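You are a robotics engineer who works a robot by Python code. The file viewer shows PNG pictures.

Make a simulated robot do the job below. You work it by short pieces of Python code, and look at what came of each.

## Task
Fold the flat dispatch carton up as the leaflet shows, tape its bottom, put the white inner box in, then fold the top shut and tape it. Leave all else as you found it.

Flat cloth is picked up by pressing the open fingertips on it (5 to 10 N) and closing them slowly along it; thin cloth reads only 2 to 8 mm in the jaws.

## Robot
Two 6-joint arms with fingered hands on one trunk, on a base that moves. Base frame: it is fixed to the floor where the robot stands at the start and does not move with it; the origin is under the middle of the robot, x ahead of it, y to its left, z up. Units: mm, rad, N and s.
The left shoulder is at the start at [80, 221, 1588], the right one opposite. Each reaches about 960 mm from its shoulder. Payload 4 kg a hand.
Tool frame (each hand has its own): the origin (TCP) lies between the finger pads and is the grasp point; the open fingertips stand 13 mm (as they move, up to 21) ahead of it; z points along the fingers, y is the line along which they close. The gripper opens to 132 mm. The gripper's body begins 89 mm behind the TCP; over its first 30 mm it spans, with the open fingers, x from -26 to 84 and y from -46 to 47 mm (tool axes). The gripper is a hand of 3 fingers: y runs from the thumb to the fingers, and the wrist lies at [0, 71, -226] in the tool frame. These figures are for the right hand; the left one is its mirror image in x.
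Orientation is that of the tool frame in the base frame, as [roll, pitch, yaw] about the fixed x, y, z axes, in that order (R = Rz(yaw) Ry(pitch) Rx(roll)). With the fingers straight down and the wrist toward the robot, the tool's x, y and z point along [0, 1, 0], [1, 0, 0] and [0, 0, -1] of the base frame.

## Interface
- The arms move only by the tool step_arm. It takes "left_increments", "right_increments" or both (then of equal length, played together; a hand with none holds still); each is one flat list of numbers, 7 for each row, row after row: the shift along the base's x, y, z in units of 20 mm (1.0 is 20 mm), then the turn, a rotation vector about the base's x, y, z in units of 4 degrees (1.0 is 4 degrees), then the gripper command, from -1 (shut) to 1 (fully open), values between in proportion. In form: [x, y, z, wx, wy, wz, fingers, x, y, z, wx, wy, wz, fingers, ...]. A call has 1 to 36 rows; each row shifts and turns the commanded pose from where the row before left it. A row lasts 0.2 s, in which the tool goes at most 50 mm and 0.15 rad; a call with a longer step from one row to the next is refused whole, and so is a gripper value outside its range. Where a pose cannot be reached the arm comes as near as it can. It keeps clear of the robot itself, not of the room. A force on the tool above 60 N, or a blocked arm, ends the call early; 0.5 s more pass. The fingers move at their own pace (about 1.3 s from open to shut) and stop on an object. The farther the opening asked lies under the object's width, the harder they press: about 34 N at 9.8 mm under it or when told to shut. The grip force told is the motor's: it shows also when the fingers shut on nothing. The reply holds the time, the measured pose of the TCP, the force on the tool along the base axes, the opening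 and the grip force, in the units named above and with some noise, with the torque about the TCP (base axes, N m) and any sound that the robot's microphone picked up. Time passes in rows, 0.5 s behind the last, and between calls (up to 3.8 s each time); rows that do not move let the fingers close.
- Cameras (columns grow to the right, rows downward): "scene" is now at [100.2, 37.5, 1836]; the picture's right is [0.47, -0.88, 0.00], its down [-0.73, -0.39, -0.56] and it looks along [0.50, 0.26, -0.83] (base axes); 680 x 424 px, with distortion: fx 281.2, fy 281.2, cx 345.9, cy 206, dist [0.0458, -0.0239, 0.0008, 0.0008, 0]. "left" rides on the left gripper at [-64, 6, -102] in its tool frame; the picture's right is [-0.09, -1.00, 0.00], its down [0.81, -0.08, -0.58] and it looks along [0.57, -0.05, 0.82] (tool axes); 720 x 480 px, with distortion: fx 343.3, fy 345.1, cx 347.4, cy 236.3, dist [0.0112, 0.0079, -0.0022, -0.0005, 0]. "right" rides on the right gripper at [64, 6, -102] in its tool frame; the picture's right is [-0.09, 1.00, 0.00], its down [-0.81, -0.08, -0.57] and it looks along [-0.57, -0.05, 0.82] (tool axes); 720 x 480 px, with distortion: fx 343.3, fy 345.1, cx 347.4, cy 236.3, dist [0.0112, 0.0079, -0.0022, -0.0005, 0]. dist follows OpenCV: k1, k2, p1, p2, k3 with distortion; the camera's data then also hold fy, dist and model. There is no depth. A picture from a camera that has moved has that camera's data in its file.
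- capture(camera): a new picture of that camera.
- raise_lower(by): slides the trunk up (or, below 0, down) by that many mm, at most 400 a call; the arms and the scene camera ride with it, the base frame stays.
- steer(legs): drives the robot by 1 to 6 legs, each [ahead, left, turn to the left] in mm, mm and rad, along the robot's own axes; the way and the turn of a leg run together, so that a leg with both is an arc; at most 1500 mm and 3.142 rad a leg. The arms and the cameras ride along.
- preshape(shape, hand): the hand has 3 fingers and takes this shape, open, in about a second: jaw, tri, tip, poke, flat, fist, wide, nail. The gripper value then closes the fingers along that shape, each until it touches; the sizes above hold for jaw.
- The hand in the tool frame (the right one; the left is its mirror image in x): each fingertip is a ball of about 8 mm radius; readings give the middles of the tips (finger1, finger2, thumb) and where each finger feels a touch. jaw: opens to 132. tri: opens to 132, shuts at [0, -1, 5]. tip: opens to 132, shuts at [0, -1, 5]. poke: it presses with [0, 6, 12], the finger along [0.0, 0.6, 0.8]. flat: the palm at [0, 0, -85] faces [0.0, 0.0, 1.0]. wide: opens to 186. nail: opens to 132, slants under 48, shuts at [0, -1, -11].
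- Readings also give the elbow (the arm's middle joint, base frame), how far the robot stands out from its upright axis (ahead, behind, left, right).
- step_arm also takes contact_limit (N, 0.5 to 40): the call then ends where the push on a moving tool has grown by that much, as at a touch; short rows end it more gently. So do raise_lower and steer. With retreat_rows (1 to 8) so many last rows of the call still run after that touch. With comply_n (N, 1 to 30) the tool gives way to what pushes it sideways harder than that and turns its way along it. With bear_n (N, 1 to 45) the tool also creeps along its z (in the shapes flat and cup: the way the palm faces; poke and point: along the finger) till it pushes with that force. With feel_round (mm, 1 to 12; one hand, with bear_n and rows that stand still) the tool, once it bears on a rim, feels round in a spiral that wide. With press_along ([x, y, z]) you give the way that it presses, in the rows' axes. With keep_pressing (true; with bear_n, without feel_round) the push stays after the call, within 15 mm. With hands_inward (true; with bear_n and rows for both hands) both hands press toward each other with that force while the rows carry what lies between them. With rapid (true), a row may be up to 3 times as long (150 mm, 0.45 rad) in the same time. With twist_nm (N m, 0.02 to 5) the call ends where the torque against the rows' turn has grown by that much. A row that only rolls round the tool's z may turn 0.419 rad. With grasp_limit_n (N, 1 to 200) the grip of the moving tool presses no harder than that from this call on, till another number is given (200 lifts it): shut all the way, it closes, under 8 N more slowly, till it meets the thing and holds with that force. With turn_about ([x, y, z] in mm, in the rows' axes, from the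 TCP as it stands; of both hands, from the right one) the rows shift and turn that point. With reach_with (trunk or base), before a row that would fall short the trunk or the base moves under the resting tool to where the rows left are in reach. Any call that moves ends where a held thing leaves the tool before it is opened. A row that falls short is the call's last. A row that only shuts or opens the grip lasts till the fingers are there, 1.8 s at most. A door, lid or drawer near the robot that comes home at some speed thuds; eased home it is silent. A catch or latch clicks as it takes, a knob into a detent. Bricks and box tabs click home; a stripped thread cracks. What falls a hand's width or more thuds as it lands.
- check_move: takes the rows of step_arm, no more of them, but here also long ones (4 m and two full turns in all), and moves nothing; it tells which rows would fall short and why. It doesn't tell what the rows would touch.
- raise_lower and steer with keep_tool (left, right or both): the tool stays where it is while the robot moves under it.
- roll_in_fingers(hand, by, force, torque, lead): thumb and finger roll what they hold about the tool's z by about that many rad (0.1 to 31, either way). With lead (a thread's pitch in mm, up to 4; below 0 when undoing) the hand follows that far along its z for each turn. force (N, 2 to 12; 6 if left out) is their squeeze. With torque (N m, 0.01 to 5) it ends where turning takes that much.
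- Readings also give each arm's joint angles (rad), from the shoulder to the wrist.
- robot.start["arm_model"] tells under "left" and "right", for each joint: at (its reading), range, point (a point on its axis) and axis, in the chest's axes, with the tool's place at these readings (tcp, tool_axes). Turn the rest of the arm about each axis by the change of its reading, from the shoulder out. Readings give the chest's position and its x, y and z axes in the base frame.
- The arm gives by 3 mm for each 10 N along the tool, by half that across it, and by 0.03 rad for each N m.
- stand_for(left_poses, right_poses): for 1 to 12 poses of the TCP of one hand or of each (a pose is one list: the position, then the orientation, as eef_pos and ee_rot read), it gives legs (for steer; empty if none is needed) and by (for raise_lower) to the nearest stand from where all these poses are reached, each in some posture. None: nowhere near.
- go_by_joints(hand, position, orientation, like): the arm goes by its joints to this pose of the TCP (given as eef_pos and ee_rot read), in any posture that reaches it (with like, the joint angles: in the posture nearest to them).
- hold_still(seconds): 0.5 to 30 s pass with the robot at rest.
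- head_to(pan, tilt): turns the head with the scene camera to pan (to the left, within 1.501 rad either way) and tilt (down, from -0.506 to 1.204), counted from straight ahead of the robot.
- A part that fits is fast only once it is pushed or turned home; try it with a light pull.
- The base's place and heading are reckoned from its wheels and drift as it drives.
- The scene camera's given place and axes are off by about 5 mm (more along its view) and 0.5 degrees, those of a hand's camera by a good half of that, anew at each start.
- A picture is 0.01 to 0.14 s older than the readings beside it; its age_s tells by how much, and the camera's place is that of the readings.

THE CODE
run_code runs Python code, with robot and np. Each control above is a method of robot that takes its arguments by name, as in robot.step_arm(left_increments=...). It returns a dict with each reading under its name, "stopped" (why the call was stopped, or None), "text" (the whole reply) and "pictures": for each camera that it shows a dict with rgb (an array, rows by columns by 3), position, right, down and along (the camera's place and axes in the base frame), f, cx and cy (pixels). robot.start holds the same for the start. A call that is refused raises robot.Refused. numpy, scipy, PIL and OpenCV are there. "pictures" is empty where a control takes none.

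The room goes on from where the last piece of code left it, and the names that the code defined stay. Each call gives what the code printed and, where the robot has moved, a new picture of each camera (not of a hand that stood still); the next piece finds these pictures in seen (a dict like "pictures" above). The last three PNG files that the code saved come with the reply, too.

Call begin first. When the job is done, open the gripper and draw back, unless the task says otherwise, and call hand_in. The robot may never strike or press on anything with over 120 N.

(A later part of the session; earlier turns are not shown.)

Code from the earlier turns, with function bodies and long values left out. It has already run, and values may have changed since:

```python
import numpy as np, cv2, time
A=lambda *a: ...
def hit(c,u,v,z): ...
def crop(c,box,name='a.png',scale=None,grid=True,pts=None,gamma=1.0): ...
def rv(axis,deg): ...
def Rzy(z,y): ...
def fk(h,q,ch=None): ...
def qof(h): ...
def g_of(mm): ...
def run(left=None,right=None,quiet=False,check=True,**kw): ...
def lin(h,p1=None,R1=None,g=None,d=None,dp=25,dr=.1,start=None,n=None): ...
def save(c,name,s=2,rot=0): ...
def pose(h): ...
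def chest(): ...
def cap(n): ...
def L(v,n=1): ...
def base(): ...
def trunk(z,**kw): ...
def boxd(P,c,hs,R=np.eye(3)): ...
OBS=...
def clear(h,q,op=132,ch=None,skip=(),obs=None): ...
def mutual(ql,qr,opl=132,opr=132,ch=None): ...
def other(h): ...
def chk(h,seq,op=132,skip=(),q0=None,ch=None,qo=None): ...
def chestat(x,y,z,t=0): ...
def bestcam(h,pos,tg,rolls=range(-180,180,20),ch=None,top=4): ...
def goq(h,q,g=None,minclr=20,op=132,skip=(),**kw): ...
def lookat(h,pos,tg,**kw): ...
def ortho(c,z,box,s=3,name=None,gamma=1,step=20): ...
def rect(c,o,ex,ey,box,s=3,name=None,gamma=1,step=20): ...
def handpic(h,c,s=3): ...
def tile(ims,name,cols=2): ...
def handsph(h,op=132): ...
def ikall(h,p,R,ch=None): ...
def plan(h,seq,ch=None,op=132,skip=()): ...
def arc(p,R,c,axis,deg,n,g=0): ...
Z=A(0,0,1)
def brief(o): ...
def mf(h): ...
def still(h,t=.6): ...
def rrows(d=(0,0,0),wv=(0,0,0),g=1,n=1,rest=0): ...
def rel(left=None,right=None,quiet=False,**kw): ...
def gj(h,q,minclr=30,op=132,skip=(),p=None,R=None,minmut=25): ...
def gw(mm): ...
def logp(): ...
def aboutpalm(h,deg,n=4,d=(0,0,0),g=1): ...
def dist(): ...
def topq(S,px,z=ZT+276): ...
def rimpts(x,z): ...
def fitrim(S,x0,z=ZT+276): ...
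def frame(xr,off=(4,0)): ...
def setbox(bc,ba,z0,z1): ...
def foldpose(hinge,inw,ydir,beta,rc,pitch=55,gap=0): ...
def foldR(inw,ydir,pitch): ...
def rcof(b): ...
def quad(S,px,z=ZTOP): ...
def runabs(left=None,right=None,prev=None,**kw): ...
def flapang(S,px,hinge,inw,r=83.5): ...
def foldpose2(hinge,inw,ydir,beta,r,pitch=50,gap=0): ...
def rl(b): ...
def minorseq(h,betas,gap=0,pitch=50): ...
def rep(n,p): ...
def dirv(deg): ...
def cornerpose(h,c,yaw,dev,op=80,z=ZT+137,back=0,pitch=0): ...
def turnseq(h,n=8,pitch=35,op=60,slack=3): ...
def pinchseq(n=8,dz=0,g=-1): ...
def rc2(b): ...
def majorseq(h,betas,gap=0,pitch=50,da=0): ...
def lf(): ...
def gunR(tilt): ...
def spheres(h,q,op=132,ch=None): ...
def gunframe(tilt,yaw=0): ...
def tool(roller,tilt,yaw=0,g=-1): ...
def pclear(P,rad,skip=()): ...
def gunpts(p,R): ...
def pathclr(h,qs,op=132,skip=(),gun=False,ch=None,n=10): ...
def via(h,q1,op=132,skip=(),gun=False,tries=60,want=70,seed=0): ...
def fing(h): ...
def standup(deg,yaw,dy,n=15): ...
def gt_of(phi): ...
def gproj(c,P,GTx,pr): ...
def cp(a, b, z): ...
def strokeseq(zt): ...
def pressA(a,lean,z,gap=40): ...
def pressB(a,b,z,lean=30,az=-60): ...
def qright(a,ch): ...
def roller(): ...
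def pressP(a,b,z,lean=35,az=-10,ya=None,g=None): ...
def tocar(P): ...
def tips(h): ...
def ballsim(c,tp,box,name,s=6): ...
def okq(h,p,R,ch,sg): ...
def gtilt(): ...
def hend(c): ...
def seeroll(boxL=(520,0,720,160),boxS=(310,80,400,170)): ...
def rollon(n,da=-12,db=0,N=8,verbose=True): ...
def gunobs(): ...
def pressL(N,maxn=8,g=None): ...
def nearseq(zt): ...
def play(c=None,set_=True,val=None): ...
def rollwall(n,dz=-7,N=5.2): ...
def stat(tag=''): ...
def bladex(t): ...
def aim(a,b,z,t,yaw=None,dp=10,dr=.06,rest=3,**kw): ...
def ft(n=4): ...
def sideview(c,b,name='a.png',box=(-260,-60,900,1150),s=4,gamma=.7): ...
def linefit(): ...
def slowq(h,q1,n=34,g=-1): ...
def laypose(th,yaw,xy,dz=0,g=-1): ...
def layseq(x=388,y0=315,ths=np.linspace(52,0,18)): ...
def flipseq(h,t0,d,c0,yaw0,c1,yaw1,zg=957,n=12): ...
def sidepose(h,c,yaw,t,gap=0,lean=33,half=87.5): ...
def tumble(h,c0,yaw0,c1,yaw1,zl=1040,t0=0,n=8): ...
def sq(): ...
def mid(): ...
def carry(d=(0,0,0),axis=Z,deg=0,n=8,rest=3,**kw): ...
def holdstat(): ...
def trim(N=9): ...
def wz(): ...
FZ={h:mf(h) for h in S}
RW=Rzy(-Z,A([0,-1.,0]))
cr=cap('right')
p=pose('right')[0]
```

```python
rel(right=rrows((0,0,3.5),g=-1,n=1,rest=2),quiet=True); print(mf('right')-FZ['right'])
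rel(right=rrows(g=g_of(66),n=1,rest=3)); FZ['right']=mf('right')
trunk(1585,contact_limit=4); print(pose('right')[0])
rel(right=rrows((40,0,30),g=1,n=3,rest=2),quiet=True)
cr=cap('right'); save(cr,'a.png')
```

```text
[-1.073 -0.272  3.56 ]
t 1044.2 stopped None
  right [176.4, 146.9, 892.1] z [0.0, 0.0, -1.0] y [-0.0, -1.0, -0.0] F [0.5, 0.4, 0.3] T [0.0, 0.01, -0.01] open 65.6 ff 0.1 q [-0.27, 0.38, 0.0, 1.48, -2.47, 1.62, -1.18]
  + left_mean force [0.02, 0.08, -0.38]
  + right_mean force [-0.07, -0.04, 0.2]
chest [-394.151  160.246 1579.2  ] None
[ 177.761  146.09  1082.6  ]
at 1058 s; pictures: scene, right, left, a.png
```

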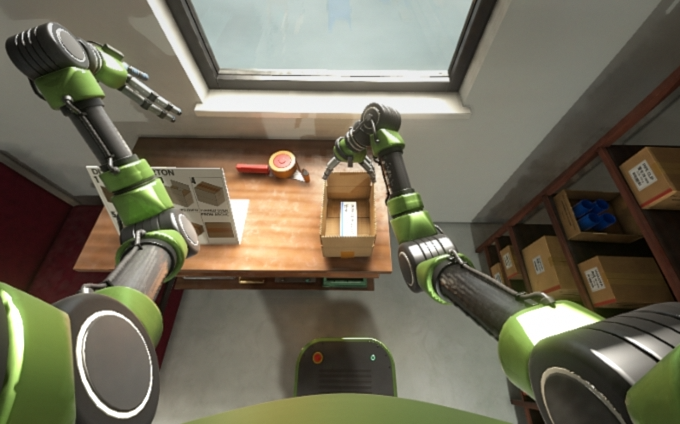

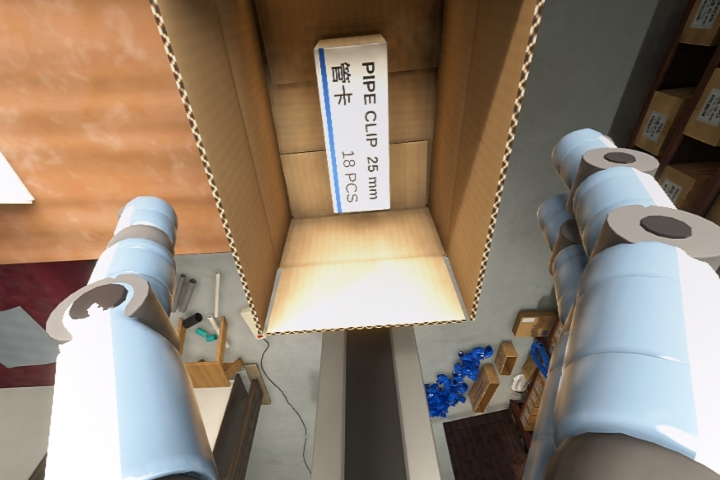

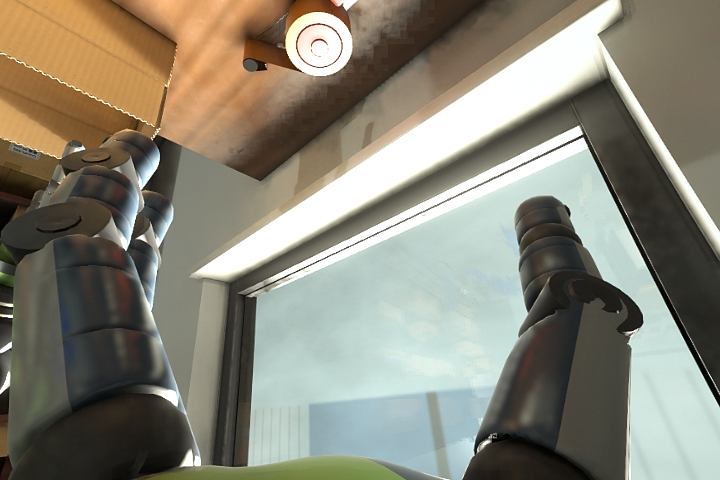

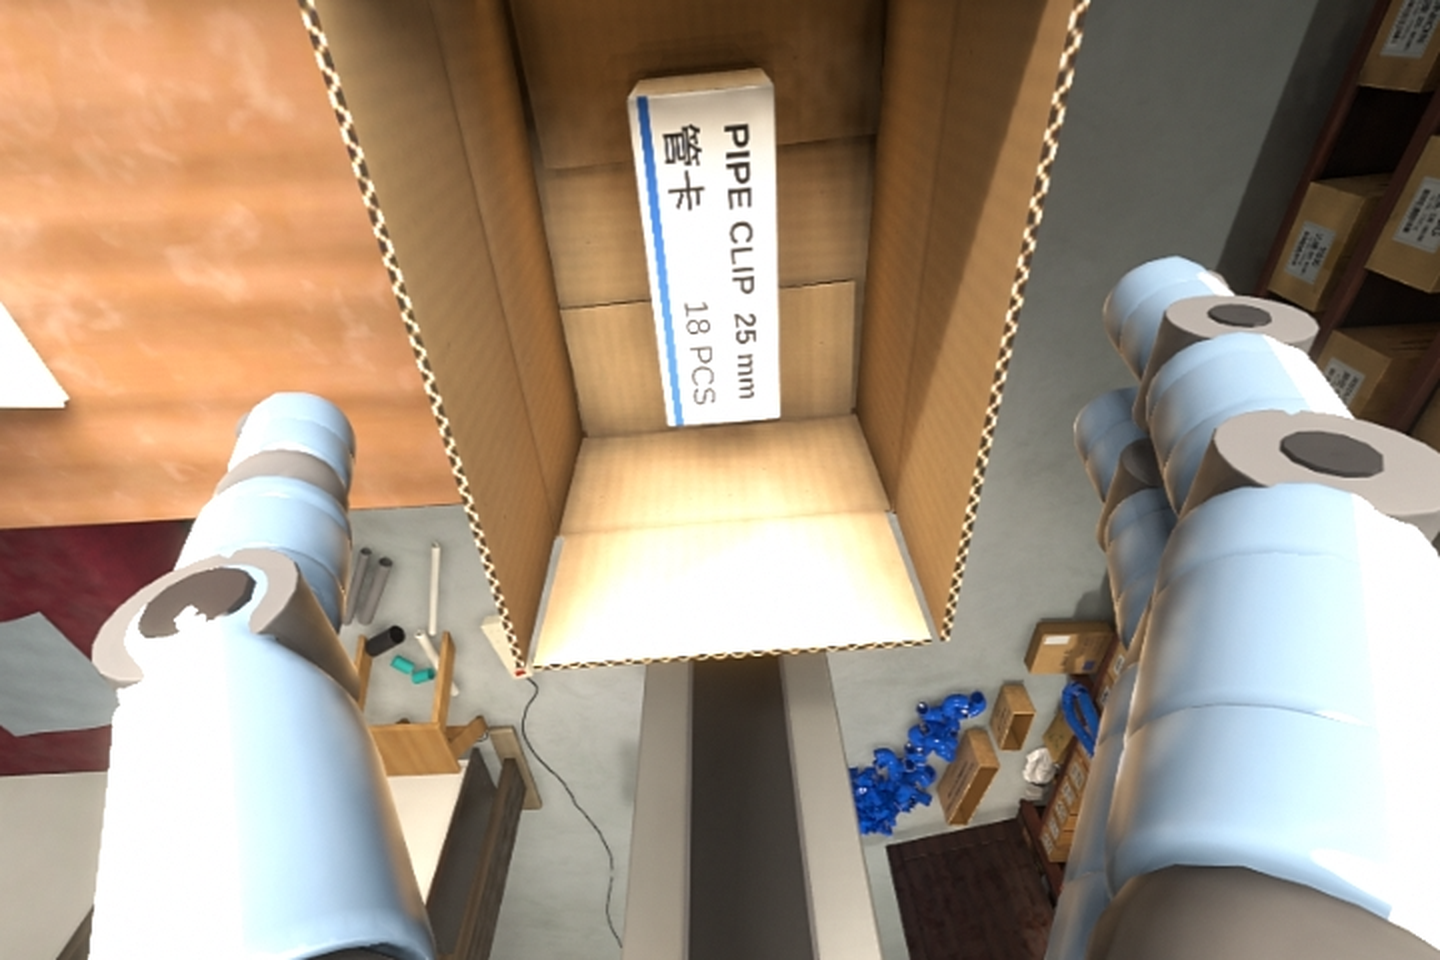

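```python
for nm,uv,z in (('near hinge L',(281,267),940.5),('near hinge R',(444,255.5),940.5),('floor L',(292,218),846),('floor R',(427,206),846),('near flap top L',(267,332),1025),('R',(466,320),1025),
  ('Lflap near',(259,336),1027),('Lflap far',(153,2),1027),('Rflap near',(473,319),1027),('Rflap far',(541,2),1027),('box',(314,48),914.5),('box',(386,41),914.5),('box',(390,208),914.5),('box',(334,213),914.5)):
    print(nm,hit(cr,*uv,z).round(1))
OBS.pop('white')
```

```text
near hinge L [ 57.9 232.7 940.5]
near hinge R [ 57.8  64.8 940.5]
floor L [ 58.7 234.1 846. ]
floor R [ 60.5  64.8 846. ]
near flap top L [  58.3  230.4 1025. ]
R [  58.5   65.9 1025. ]
Lflap near [  56.2  237.3 1027. ]
Lflap far [ 285.9  228.3 1027. ]
Rflap near [  61.5   61.3 1027. ]
Rflap far [ 269.4   55.4 1027. ]
box [249.7 170.7 914.5]
box [249.1 115.4 914.5]
box [102.8 115.8 914.5]
box [102.2 172.8 914.5]
at 1058 s; pictures: none, as the robot has not moved
```

```python
CC=A([179,145.]); CY=-1.9; ZS=941.5; ZL=944.5; ZC=946.
TP=A([[-12,11.5,4.6],[12,11.5,4.6],[0,-13.5,4]])
def flappose(R,hinge,inw,beta,r,gap=0,tp=TP,g=None):
    b=np.radians(beta); u=inw*np.sin(b)+Z*np.cos(b); n=-inw*np.cos(b)+Z*np.sin(b); w=np.cross(u,n)
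    o=tp@R.T; dn=o@n; du=o@u
    wt=np.exp(-(dn-dn.min())/1.5); wt/=wt.sum()
    # farthest-out tip that is near the board sits at radius r
    near=dn<dn.min()+9
    p=hinge+n*(9.5+gap-dn.min())+u*(r-du[near].max())-w*float(wt@(o@w))*.5
    return p,R,g_of(8) if g is None else g
def leanR(lean,az=0):
    zt=dirv(az)*np.sin(np.radians(lean))-Z*np.cos(np.radians(lean)); return rv(Z,CY)@Rzy(zt,dirv(az+180))
def shortpose(h,beta,gap=0):
    if h=='left':
        R=leanR(np.interp(beta,[0,50,107],[35,30,12])); return flappose(R,cp(-122.5,-7,ZS),dirv(CY),beta,np.interp(beta,[0,60,90],[70,72,70]),gap)
    R=rv(Z,CY)@RW; return flappose(R,cp(122.5,-3,ZS),-dirv(CY),beta,np.interp(beta,[0,60,90],[70,70,75]),gap)
def flapobs():
    Rb=rv(Z,CY)
    OBS['fl']=(cp(0,85.5,985),(117,1.5,43),Rb); OBS['fr']=(cp(0,-85.5,985),(117,1.5,43),Rb)
flapobs()
BET=list(np.linspace(0,107,14))
for b,cz in (((-398,159),1520),((-398,159),1480),((-440,159),1480)):
    ch=chestat(*b,cz)
    for h in ('left','right'):
        o=plan(h,[shortpose(h,0,15)]+[shortpose(h,x) for x in BET],ch,op=8,skip=('carton',))
        print(b,cz,h,[(d['mar'],d['sing'],d['jump'],d['clr'],d['q0'],d['q1']) for d in o[:2]])
for x in BET: print(round(x),tocar(shortpose('left',x)[0]),tocar(shortpose('right',x)[0]))
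```

```text
(-398, 159) 1520 left [(0.59, 0.88, 0.1, (15, 'fl', 16), [-0.99, -0.29, 0.0, 1.97, -1.19, -1.02, -1.88], [-0.61, 0.08, 0.0, 1.58, -0.57, -0.93, -2.39]), (0.29, 0.88, 0.1, (15, 'fl', 16), [-0.99, -0.29, 0.0, 1.97, 1.96, 1.02, 1.26], [-0.61, 0.08, 0.0, 1.58, 2.57, 0.93, 0.75])]
(-398, 159) 1520 right []
(-398, 159) 1480 left [(0.48, 0.95, 0.1, (15, 'fl', 16), [-0.99, -0.28, 0.0, 2.08, -1.12, -1.07, -2.0], [-0.61, 0.09, 0.0, 1.69, -0.53, -1.02, -2.47]), (0.25, 0.95, 0.1, (15, 'fl', 16), [-0.99, -0.28, 0.0, 2.08, 2.02, 1.07, 1.14], [-0.61, 0.09, 0.0, 1.69, 2.61, 1.02, 0.67])]
(-398, 159) 1480 right [(0.47, 1.39, 0.17, (30, 'fl', 10), [-0.2, 0.95, 0.0, 0.59, 0.69, -1.39, 1.73], [-0.24, 0.54, 0.0, 1.11, 0.67, -1.45, 1.83]), (0.39, 1.39, 0.17, (30, 'fl', 10), [-0.2, 0.95, 0.0, 0.58, -2.45, 1.39, -1.41], [-0.24, 0.54, 0.0, 1.1, -2.47, 1.45, -1.31])]
(-440, 159) 1480 left [(0.49, 0.89, 0.11, (15, 'fl', 16), [-0.88, -0.21, 0.0, 2.03, -1.06, -0.98, -2.08], [-0.56, 0.18, 0.0, 1.57, -0.49, -0.98, -2.51]), (0.22, 0.89, 0.11, (15, 'fl', 16), [-0.88, -0.21, 0.0, 2.03, 2.08, 0.98, 1.07], [-0.56, 0.18, 0.0, 1.57, 2.65, 0.98, 0.63])]
(-440, 159) 1480 right []
0 [[-145.4   -7.  1007. ]] [[ 144.     2.7 1016.1]]
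8 [[-135.3   -7.  1008.1]] [[ 133.9    2.7 1016.7]]
16 [[-125.1   -7.  1007.8]] [[ 123.8    2.7 1015.9]]
25 [[-115.1   -7.  1005.9]] [[ 113.9    2.7 1013.7]]
33 [[-105.4   -7.  1002.7]] [[ 104.4    2.7 1010. ]]
41 [[-96.3  -7.  998. ]] [[  95.6    2.7 1005.1]]
49 [[-88.   -7.  992.1]] [[ 87.5   2.7 998.9]]
58 [[-80.7  -7.  985.3]] [[ 80.5   2.6 991.6]]
66 [[-75.4  -7.  978.3]] [[ 73.6   2.4 983.8]]
74 [[-71.7  -7.  972. ]] [[ 67.5   1.9 975.1]]
82 [[-68.7  -7.  965.3]] [[ 62.7   0.6 965.4]]
91 [[-66.4  -7.  958.4]] [[ 59.4  -0.4 955.1]]
99 [[-41.9  -7.  947.6]] [[ 58.4   0.8 947.7]]
107 [[-42.5  -7.  937. ]] [[ 57.9   2.  940. ]]
at 1058 s; pictures: none, as the robot has not moved
```

```python
def flappose(R,hinge,inw,beta,r,ref,gap=0,tp=TP,g=None):
    b=np.radians(beta); u=inw*np.sin(b)+Z*np.cos(b); n=-inw*np.cos(b)+Z*np.sin(b)
    o=tp@R.T
    return hinge+n*(9.5+gap-(o@n).min())+u*(r-A(ref)@R.T@u),R,g_of(8) if g is None else g
def shortpose(h,beta,gap=0):
    if h=='left':
        R=leanR(np.interp(beta,[0,50,107],[35,30,12])); return flappose(R,cp(-122.5,-7,ZS),dirv(CY),beta,np.interp(beta,[0,25,50,90,107],[56,50,50,58,62]),(0,11.5,4.6),gap)
    R=rv(Z,CY)@RW; return flappose(R,cp(122.5,2,ZS),-dirv(CY),beta,np.interp(beta,[0,60,90],[70,71,77]),(-12,11.5,4.6),gap)
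trunk(1480,keep_tool='right')
pr_=shortpose('right',0,14); pl_=shortpose('left',0,14)
s=lin('right',pr_[0]+A([0,0,60]),pr_[1],g_of(8)); s+=lin('right',*pr_,start=s[-1][:2])
print(chk('right',s,op=8,skip=('carton',)))
run(right=s+[s[-1]]*2,grasp_limit_n=200)
ql=okq('left',pl_[0]+A([-10,0,70]),pl_[1],None,-1); print(ql,pathclr('left',[qof('left'),ql]))
```

```text
chest [-394.188  161.006 1485.1  ] None
{'err': np.float64(0.1), 'mar': 0.22, 'clr': (53, 'fr', 5), 'mut': (347, 28, 29), 'q': [-0.2, 0.96, 0.0, 0.55, -2.45, 1.37, -1.43]}
t 1063.6 stopped None
  right [335.5, 143.9, 1015.0] z [0.0, 0.0, -1.0] y [-0.03, -1.0, -0.0] F [-0.1, 0.0, 0.9] T [0.02, -0.01, -0.02] open 7.5 ff 0.0 q [-0.21, 0.92, 0.0, 0.63, -2.45, 1.4, -1.41]
  + left_mean force [0.14, 0.07, 0.18]
  + right_mean force [0.19, 0.25, -0.1]
[-1.014 -0.26   0.     2.264 -1.052 -1.184 -2.187] (7, 'carton')
at 1064 s; pictures: scene, right, left
```

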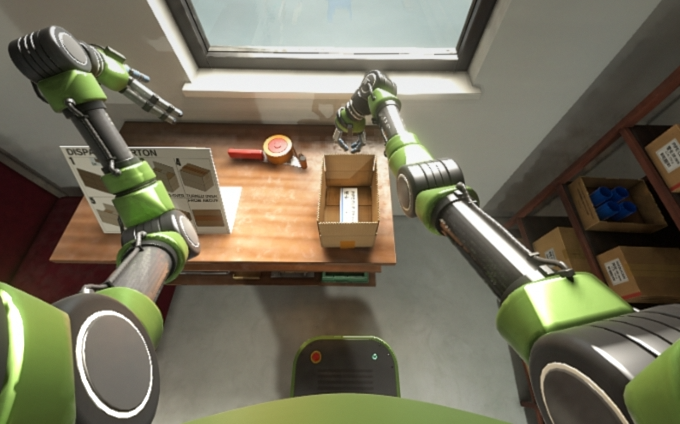

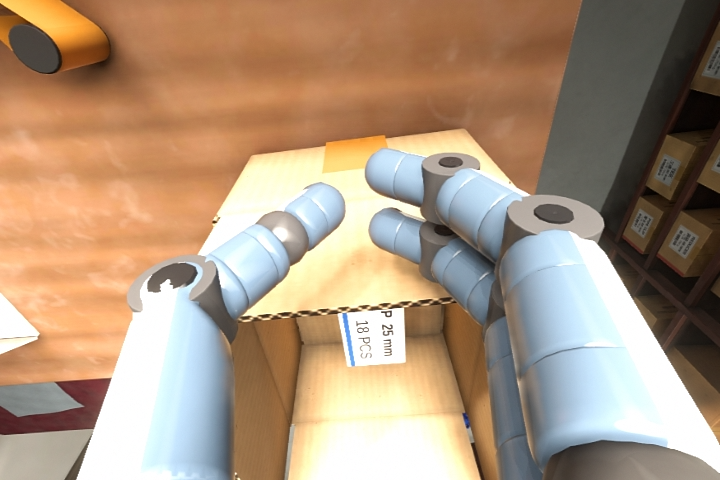

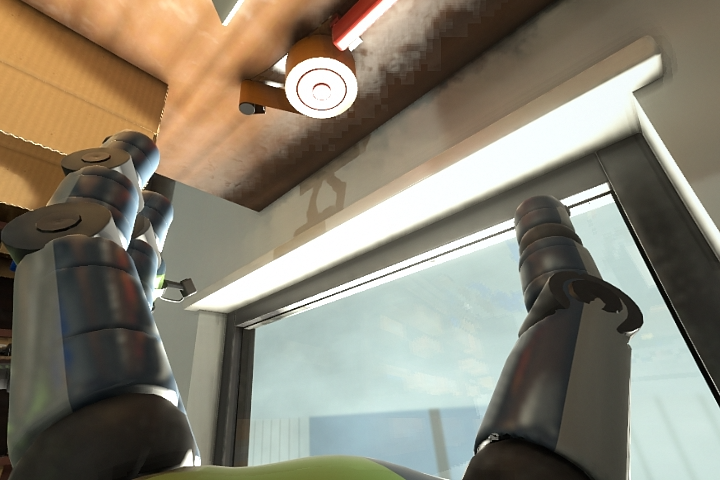

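```python
import inspect
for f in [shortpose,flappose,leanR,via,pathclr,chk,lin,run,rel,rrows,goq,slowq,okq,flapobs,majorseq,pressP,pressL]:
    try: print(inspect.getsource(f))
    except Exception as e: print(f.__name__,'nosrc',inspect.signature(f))
print(base(),chest(),pose('left'),pose('right'))
print(OBS.keys())
```

```text
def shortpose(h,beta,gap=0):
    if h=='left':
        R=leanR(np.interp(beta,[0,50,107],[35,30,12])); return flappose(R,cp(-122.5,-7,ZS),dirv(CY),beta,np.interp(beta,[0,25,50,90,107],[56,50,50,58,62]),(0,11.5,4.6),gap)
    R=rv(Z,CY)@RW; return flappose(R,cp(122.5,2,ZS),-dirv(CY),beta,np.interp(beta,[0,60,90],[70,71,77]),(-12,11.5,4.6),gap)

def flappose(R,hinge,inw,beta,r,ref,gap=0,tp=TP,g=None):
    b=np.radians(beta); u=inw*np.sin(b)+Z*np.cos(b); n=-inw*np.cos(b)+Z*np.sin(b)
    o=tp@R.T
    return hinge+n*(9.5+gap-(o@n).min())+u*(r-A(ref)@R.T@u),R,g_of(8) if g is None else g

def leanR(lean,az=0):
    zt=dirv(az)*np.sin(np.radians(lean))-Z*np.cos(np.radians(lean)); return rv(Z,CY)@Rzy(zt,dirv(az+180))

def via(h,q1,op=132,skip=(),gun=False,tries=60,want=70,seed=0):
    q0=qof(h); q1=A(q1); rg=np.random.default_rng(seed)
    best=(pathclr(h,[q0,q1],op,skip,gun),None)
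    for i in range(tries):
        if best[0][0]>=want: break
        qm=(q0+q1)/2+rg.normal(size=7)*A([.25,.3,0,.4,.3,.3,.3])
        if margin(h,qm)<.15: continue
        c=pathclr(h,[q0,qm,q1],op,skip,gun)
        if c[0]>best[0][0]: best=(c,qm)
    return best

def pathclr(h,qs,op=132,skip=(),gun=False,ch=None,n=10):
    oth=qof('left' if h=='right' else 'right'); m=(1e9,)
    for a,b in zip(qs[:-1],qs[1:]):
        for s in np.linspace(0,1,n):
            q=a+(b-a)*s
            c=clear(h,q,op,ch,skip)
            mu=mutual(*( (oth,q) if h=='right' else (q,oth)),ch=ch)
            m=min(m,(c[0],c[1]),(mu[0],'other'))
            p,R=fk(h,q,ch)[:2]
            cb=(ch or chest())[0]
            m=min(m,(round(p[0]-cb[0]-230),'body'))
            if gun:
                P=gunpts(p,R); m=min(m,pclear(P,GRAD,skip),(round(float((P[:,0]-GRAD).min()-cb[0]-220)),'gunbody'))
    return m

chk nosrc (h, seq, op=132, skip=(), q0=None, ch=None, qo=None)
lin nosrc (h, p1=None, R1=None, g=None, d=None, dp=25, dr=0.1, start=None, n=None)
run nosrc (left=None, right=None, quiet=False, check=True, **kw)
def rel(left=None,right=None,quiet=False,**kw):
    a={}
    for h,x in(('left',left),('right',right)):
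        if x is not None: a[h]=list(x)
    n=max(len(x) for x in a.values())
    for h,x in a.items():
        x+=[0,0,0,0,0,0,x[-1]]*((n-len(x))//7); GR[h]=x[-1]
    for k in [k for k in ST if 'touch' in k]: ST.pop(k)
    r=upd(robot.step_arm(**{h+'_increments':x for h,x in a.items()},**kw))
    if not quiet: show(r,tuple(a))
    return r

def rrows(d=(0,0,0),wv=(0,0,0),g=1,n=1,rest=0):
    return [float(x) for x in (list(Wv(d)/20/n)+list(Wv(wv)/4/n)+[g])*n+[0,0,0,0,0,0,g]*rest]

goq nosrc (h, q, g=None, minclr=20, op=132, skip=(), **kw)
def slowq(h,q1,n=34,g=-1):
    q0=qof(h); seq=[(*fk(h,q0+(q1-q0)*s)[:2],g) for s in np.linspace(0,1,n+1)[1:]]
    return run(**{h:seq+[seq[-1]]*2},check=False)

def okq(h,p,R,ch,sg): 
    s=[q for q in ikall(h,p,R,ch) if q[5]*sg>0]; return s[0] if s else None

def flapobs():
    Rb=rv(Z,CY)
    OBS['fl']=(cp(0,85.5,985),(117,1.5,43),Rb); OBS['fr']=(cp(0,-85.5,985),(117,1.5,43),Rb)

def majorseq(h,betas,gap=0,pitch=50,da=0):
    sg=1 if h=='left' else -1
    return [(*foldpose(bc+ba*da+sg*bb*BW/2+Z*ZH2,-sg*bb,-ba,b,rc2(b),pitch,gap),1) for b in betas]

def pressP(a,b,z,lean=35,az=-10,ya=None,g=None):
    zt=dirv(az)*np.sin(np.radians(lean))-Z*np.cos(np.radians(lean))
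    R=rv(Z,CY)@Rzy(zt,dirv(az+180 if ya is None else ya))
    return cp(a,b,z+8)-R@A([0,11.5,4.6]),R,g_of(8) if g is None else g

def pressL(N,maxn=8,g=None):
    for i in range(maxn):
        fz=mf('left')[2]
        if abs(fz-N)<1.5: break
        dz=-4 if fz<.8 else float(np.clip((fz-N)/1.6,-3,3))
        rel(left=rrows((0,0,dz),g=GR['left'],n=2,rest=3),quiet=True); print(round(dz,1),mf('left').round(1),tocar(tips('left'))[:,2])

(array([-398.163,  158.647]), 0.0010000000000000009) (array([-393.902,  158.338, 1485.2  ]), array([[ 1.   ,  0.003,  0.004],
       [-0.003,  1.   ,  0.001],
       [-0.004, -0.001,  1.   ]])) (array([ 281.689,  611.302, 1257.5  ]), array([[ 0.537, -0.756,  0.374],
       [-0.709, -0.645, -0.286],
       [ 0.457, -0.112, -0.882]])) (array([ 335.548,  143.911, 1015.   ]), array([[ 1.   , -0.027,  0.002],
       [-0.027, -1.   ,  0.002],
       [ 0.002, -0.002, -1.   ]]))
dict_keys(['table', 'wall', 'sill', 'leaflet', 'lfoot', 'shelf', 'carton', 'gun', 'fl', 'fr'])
at 1064 s; pictures: none, as the robot has not moved
```

```python
rel(left=rrows(g=g_of(8),n=1,rest=6),quiet=True)
ql=A([-1.014,-0.26,0,2.264,-1.052,-1.184,-2.187])
print(fk('left',ql)[0], shortpose('left',0,14)[0])
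print(pathclr('left',[qof('left'),ql],op=8))
b=via('left',ql,op=8,want=45,tries=80); print(b)
c=cap('scene'); save(c,'s.png')
```

```text
[   9.301  143.252 1077.833] [  19.503  143.287 1007.864]
(22, 'carton')
((48, 'carton'), array([-0.328,  0.3  ,  0.   ,  2.26 , -0.494, -1.241, -2.543]))
at 1067 s; pictures: scene, left, s.png
```

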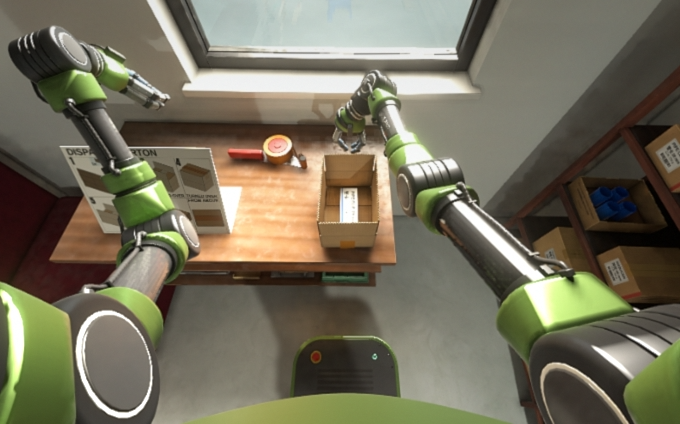

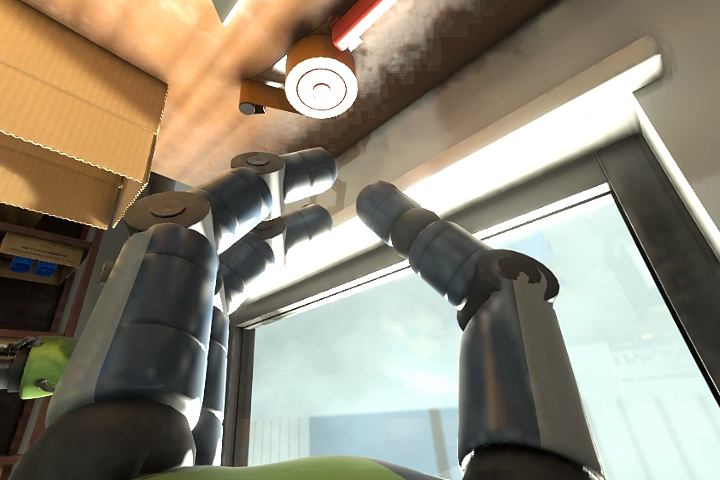

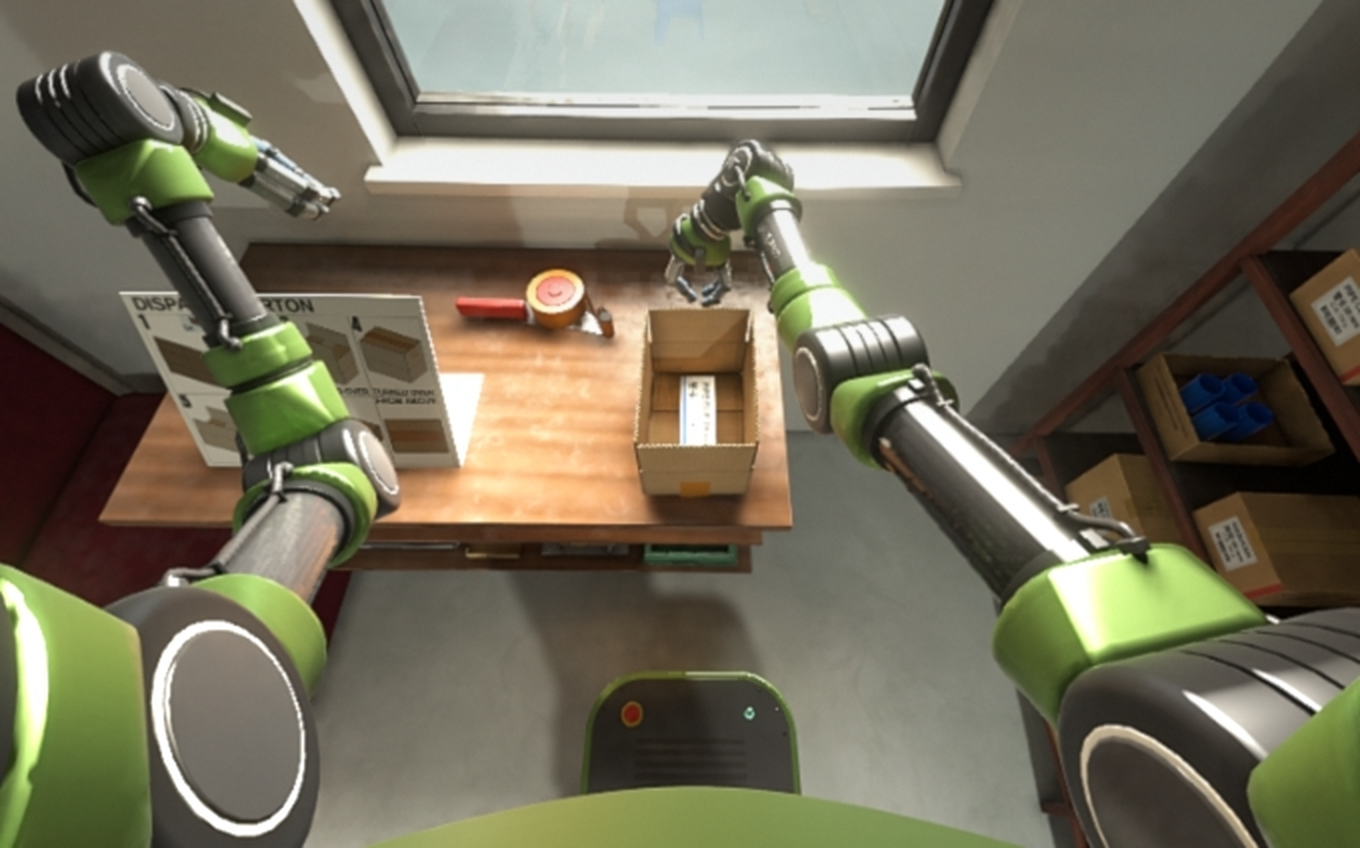

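```python
qm=b[1]
print(fk('left',qm)[0])
slowq('left',qm,20,g_of(8)); print(qof('left').round(2))
slowq('left',ql,20,g_of(8)); print(qof('left').round(2))
p,R,g=shortpose('left',0,14)
run(left=lin('left',p,R,g,dp=15)+[(p,R,g)]*2)
print(tocar(tips('left')),tocar(tips('right')))
c=cap('scene'); crop(c,(270,90,450,280),'s.png')
```

```text
[ 229.298  256.075 1277.594]
t 1072.1 stopped None
  left [229.1, 252.8, 1278.1] z [0.66, -0.11, -0.74] y [-0.73, -0.35, -0.59] F [0.1, 0.6, 1.1] T [0.03, 0.01, 0.0] open 7.2 ff 0.1 q [-0.35, 0.3, 0.0, 2.27, -0.51, -1.25, -2.54]
  + left_mean force [-0.03, -0.08, 0.36]
  + right_mean force [0.11, -0.21, -0.26]
[-0.35  0.3   0.    2.27 -0.51 -1.25 -2.54]
t 1076.8 stopped None
  left [10.5, 144.6, 1079.0] z [0.57, -0.02, -0.82] y [-0.82, 0.03, -0.57] F [-0.1, -0.1, 0.1] T [-0.04, 0.01, -0.02] open 7.2 ff 0.1 q [-1.02, -0.26, 0.0, 2.26, -1.06, -1.19, -2.19]
  + left_mean force [0.1, -0.13, 0.2]
  + right_mean force [0.07, 0.0, 0.02]
[-1.02 -0.26  0.    2.26 -1.06 -1.19 -2.19]
t 1078.7 stopped None
  left [20.4, 142.7, 1008.3] z [0.57, -0.02, -0.82] y [-0.82, 0.03, -0.57] F [0.1, 0.1, 0.8] T [0.01, 0.02, -0.01] open 7.2 ff 0.2 q [-1.0, -0.28, 0.0, 2.07, -1.14, -1.07, -1.99]
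  + left_mean force [0.21, 0.14, 0.18]
  + right_mean force [0.16, 0.02, 0.02]
[[-165.4    4.3  996.7]
 [-165.   -19.8  997.4]
 [-146.    -7.6 1012.8]] [[ 169.4   -7.7 1010.2]
 [ 144.5   -7.5 1009.5]
 [ 157.    17.3 1010.4]]
at 1079 s; pictures: scene, left, s.png
```

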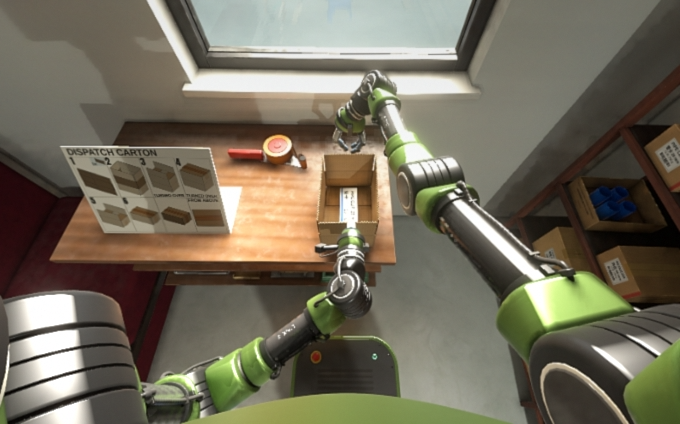

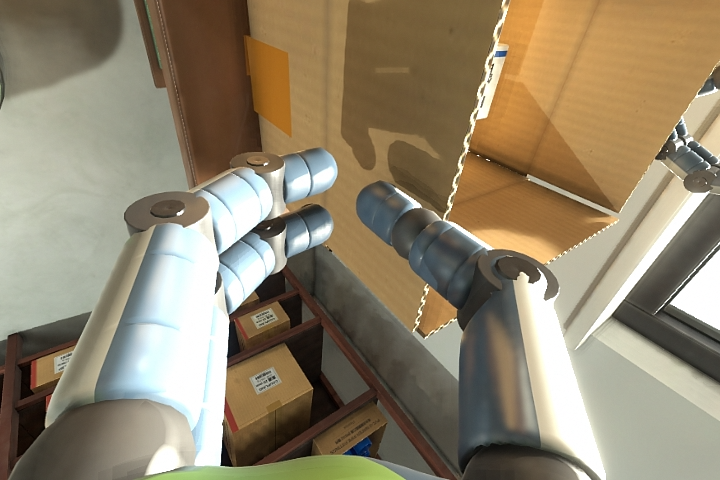

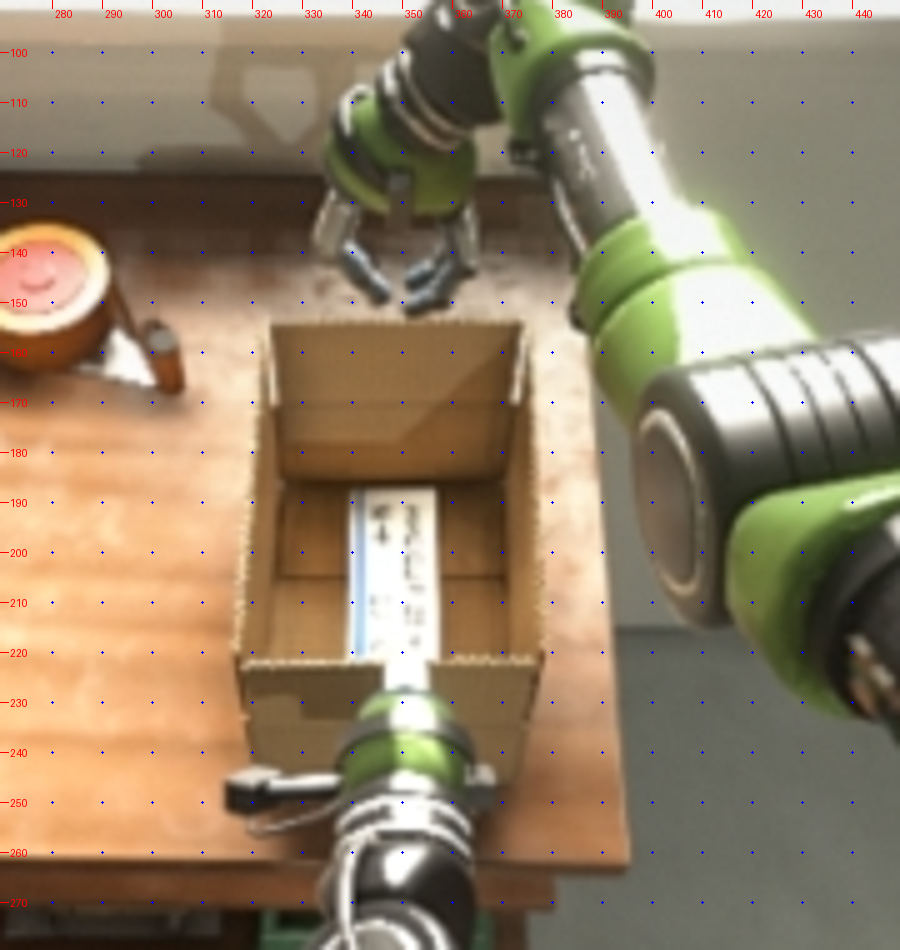

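```python
SL=[shortpose('left',0,g) for g in (9,4,0)]+[shortpose('left',b) for b in BET[1:5]]
SR=[shortpose('right',0,g) for g in (9,4,0)]+[shortpose('right',b) for b in BET[1:5]]
def dens(h,S,k=2):
    out=[]; prev=(*pose(h),S[0][2])
    for s in S:
        out+=lin(h,s[0],s[1],s[2],start=prev[:2],n=k); prev=s
    return out
SL=dens('left',SL); SR=dens('right',SR)
run(left=SL+[SL[-1]]*2,right=SR+[SR[-1]]*2)
c=cap('scene'); crop(c,(270,90,450,280),'s.png')
```

```text
t 1082.1 stopped None
  left [73.1, 141.5, 1002.0] z [0.53, -0.02, -0.85] y [-0.85, 0.02, -0.53] F [-3.3, 0.1, 1.8] T [0.04, -0.03, 0.02] open 8.2 ff 0.0 q [-0.83, -0.18, 0.0, 2.0, -0.98, -0.97, -2.13]
  right [285.7, 140.6, 1012.9] z [0.0, -0.01, -1.0] y [-0.04, -1.0, 0.01] F [4.8, -0.3, 2.4] T [0.0, -0.05, 0.06] open 6.9 ff 0.1 q [-0.22, 0.7, 0.0, 1.04, -2.48, 1.53, -1.27]
  + left_mean force [-4.3, -1.32, 1.03]
  + left_touch [None, None, [-4.7, -15.1, 14.1]]
  + right_mean force [3.83, 1.22, 1.64]
  + right_touch [None, [-16.3, 10.9, 15.1], None]
at 1082 s; pictures: scene, right, left, s.png
```

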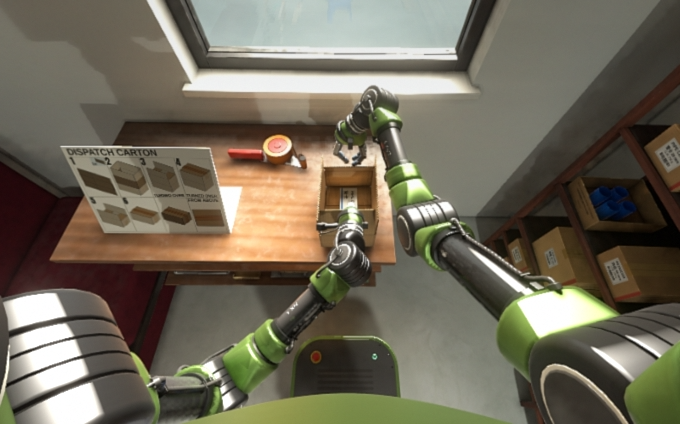

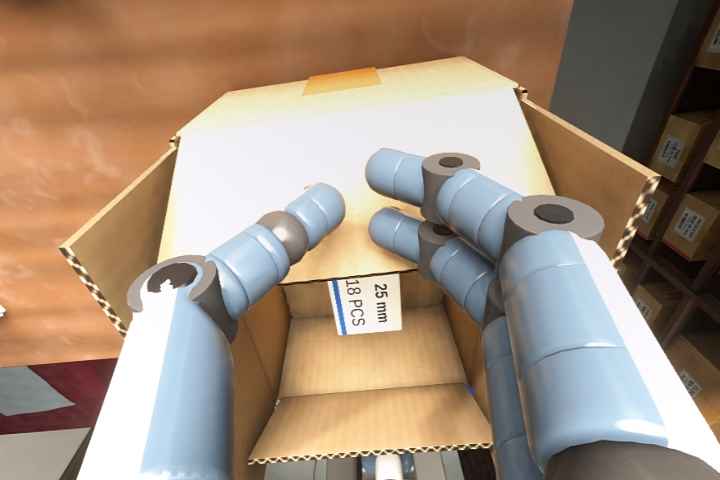

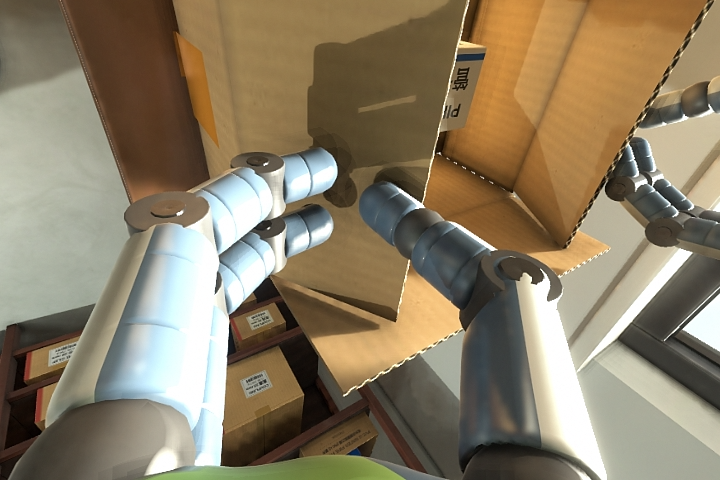

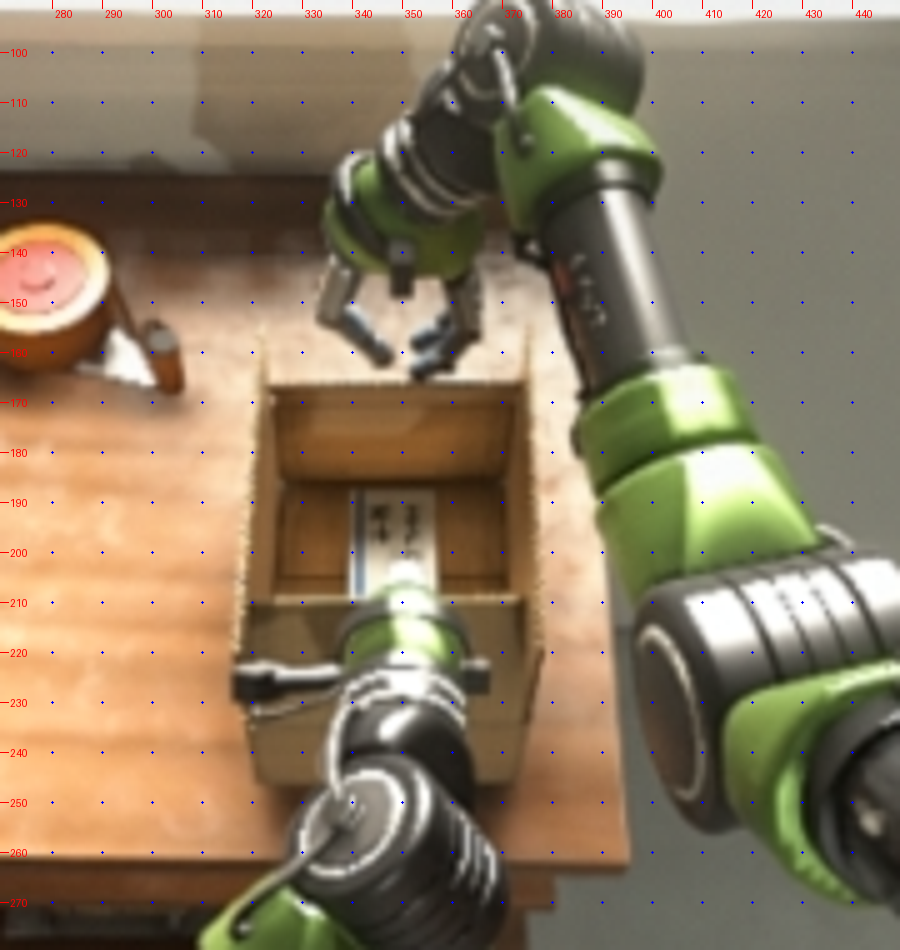

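```python
SL=dens('left',[shortpose('left',b) for b in BET[5:11]]); SR=dens('right',[shortpose('right',b) for b in BET[5:11]])
run(left=SL+[SL[-1]]*2,right=SR+[SR[-1]]*2)
print(BET[10],mutual(qof('left'),qof('right')))
c=cap('scene'); crop(c,(270,90,450,280),'s.png')
```

```text
t 1085.2 stopped None
  left [120.6, 139.7, 969.2] z [0.33, -0.01, -0.94] y [-0.94, 0.03, -0.33] F [-1.7, -1.1, 3.7] T [0.02, 0.07, 0.03] open 7.7 ff 0.0 q [-0.67, -0.01, 0.0, 1.83, -0.66, -1.0, -2.38]
  right [237.9, 146.5, 966.1] z [-0.01, 0.0, -1.0] y [-0.04, -1.0, -0.0] F [1.1, 1.5, 2.0] T [-0.02, 0.02, -0.03] open 7.6 ff 0.0 q [-0.25, 0.55, 0.0, 1.16, -2.47, 1.5, -1.27]
  + left_mean force [-1.74, -0.77, 2.91]
  + left_touch [[-14.3, 10.5, 13.8], [8.9, 9.6, 13.9], None]
  + right_mean force [0.77, 0.5, 2.76]
  + right_touch [None, [-15.9, 9.7, 14.4], None]
82.30769230769229 (27, 19, 21)
at 1085 s; pictures: scene, right, left, s.png
```

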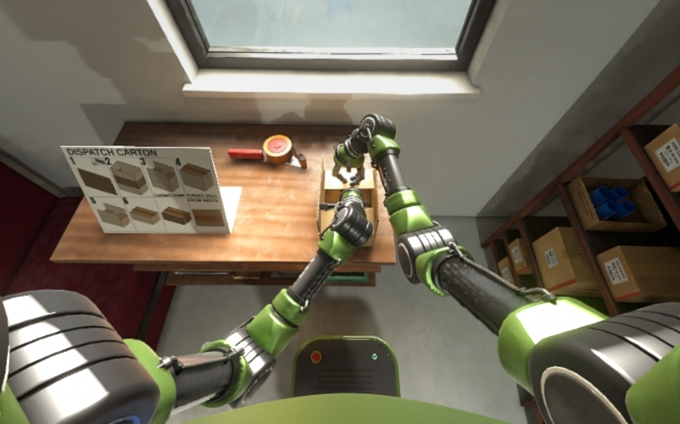

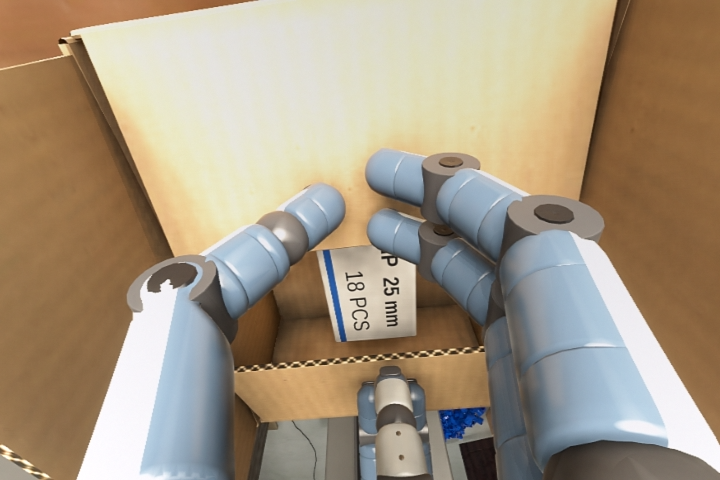

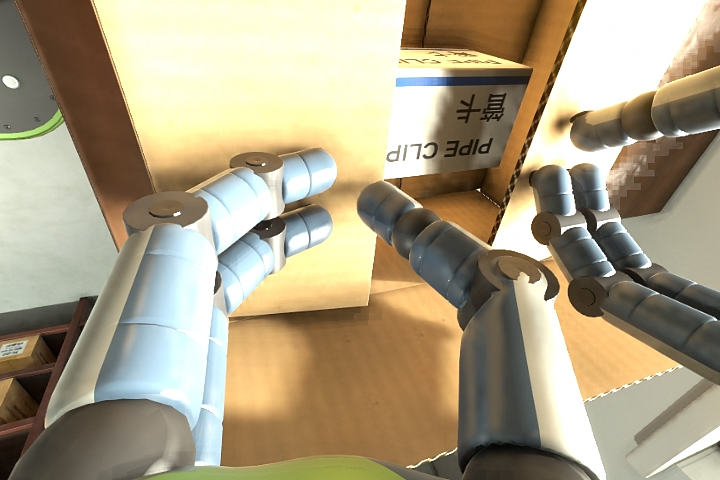

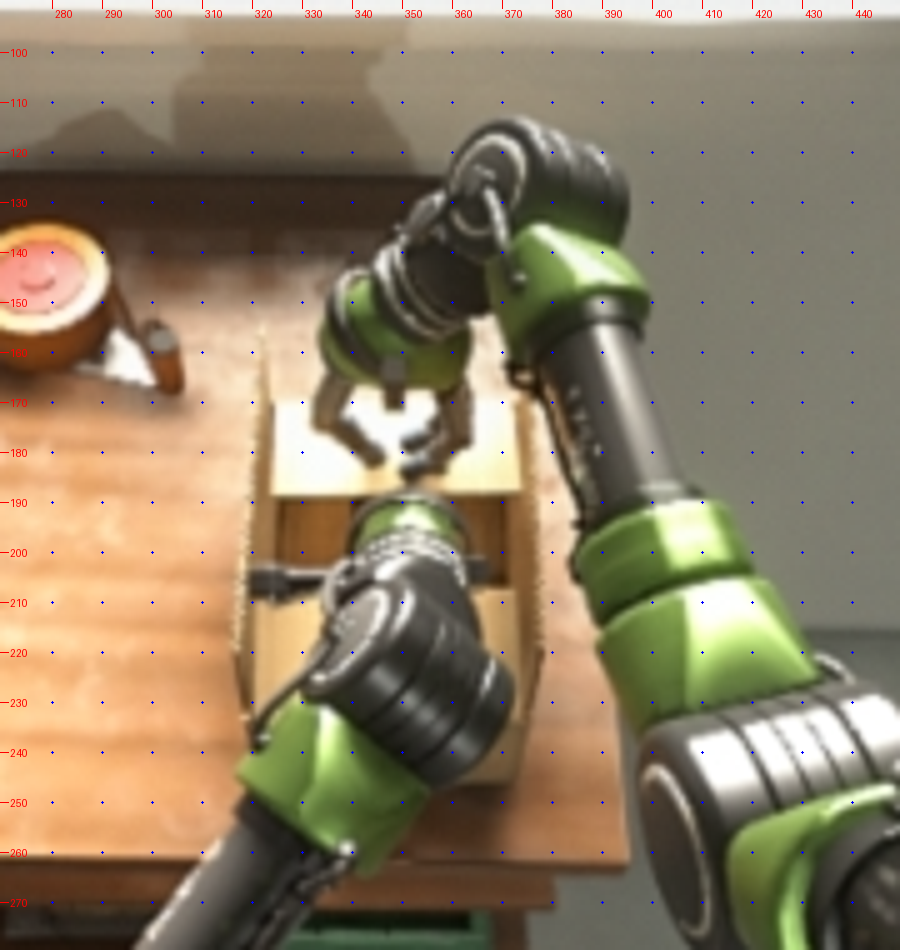

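```python
for bta in (90,97,102,107):
    SL=dens('left',[shortpose('left',bta)]); SR=dens('right',[shortpose('right',bta)])
    run(left=SL+[SL[-1]]*3,right=SR+[SR[-1]]*3,quiet=True)
    print(bta,mf('left').round(1),mf('right').round(1),tocar(tips('left'))[0],tocar(tips('right'))[1],mutual(qof('left'),qof('right')))
    if max(mf('left')[2],mf('right')[2])>7: break
```

```text
90 [-1.5  0.3  3.2] [0.7 1.1 3.1] [-63.    5.7 948.4] [ 45.3 -11.8 949.9] (28, 19, 21)
97 [-0.6  0.2  2.9] [ 0.2 -1.3  3.7] [-64.4   5.1 943.6] [ 46.5 -10.7 941.6] (24, 19, 22)
102 [-0.3  0.1  2.7] [ 0.6 -0.5  3.5] [-60.8   5.3 937.2] [ 42.2  -9.  938.6] (19, 19, 22)
107 [-0.2 -1.   3. ] [-0.7  0.2  3.3] [-60.9   5.4 930. ] [ 42.6  -9.5 934.1] (19, 19, 22)
at 1091 s; pictures: scene, right, left
```

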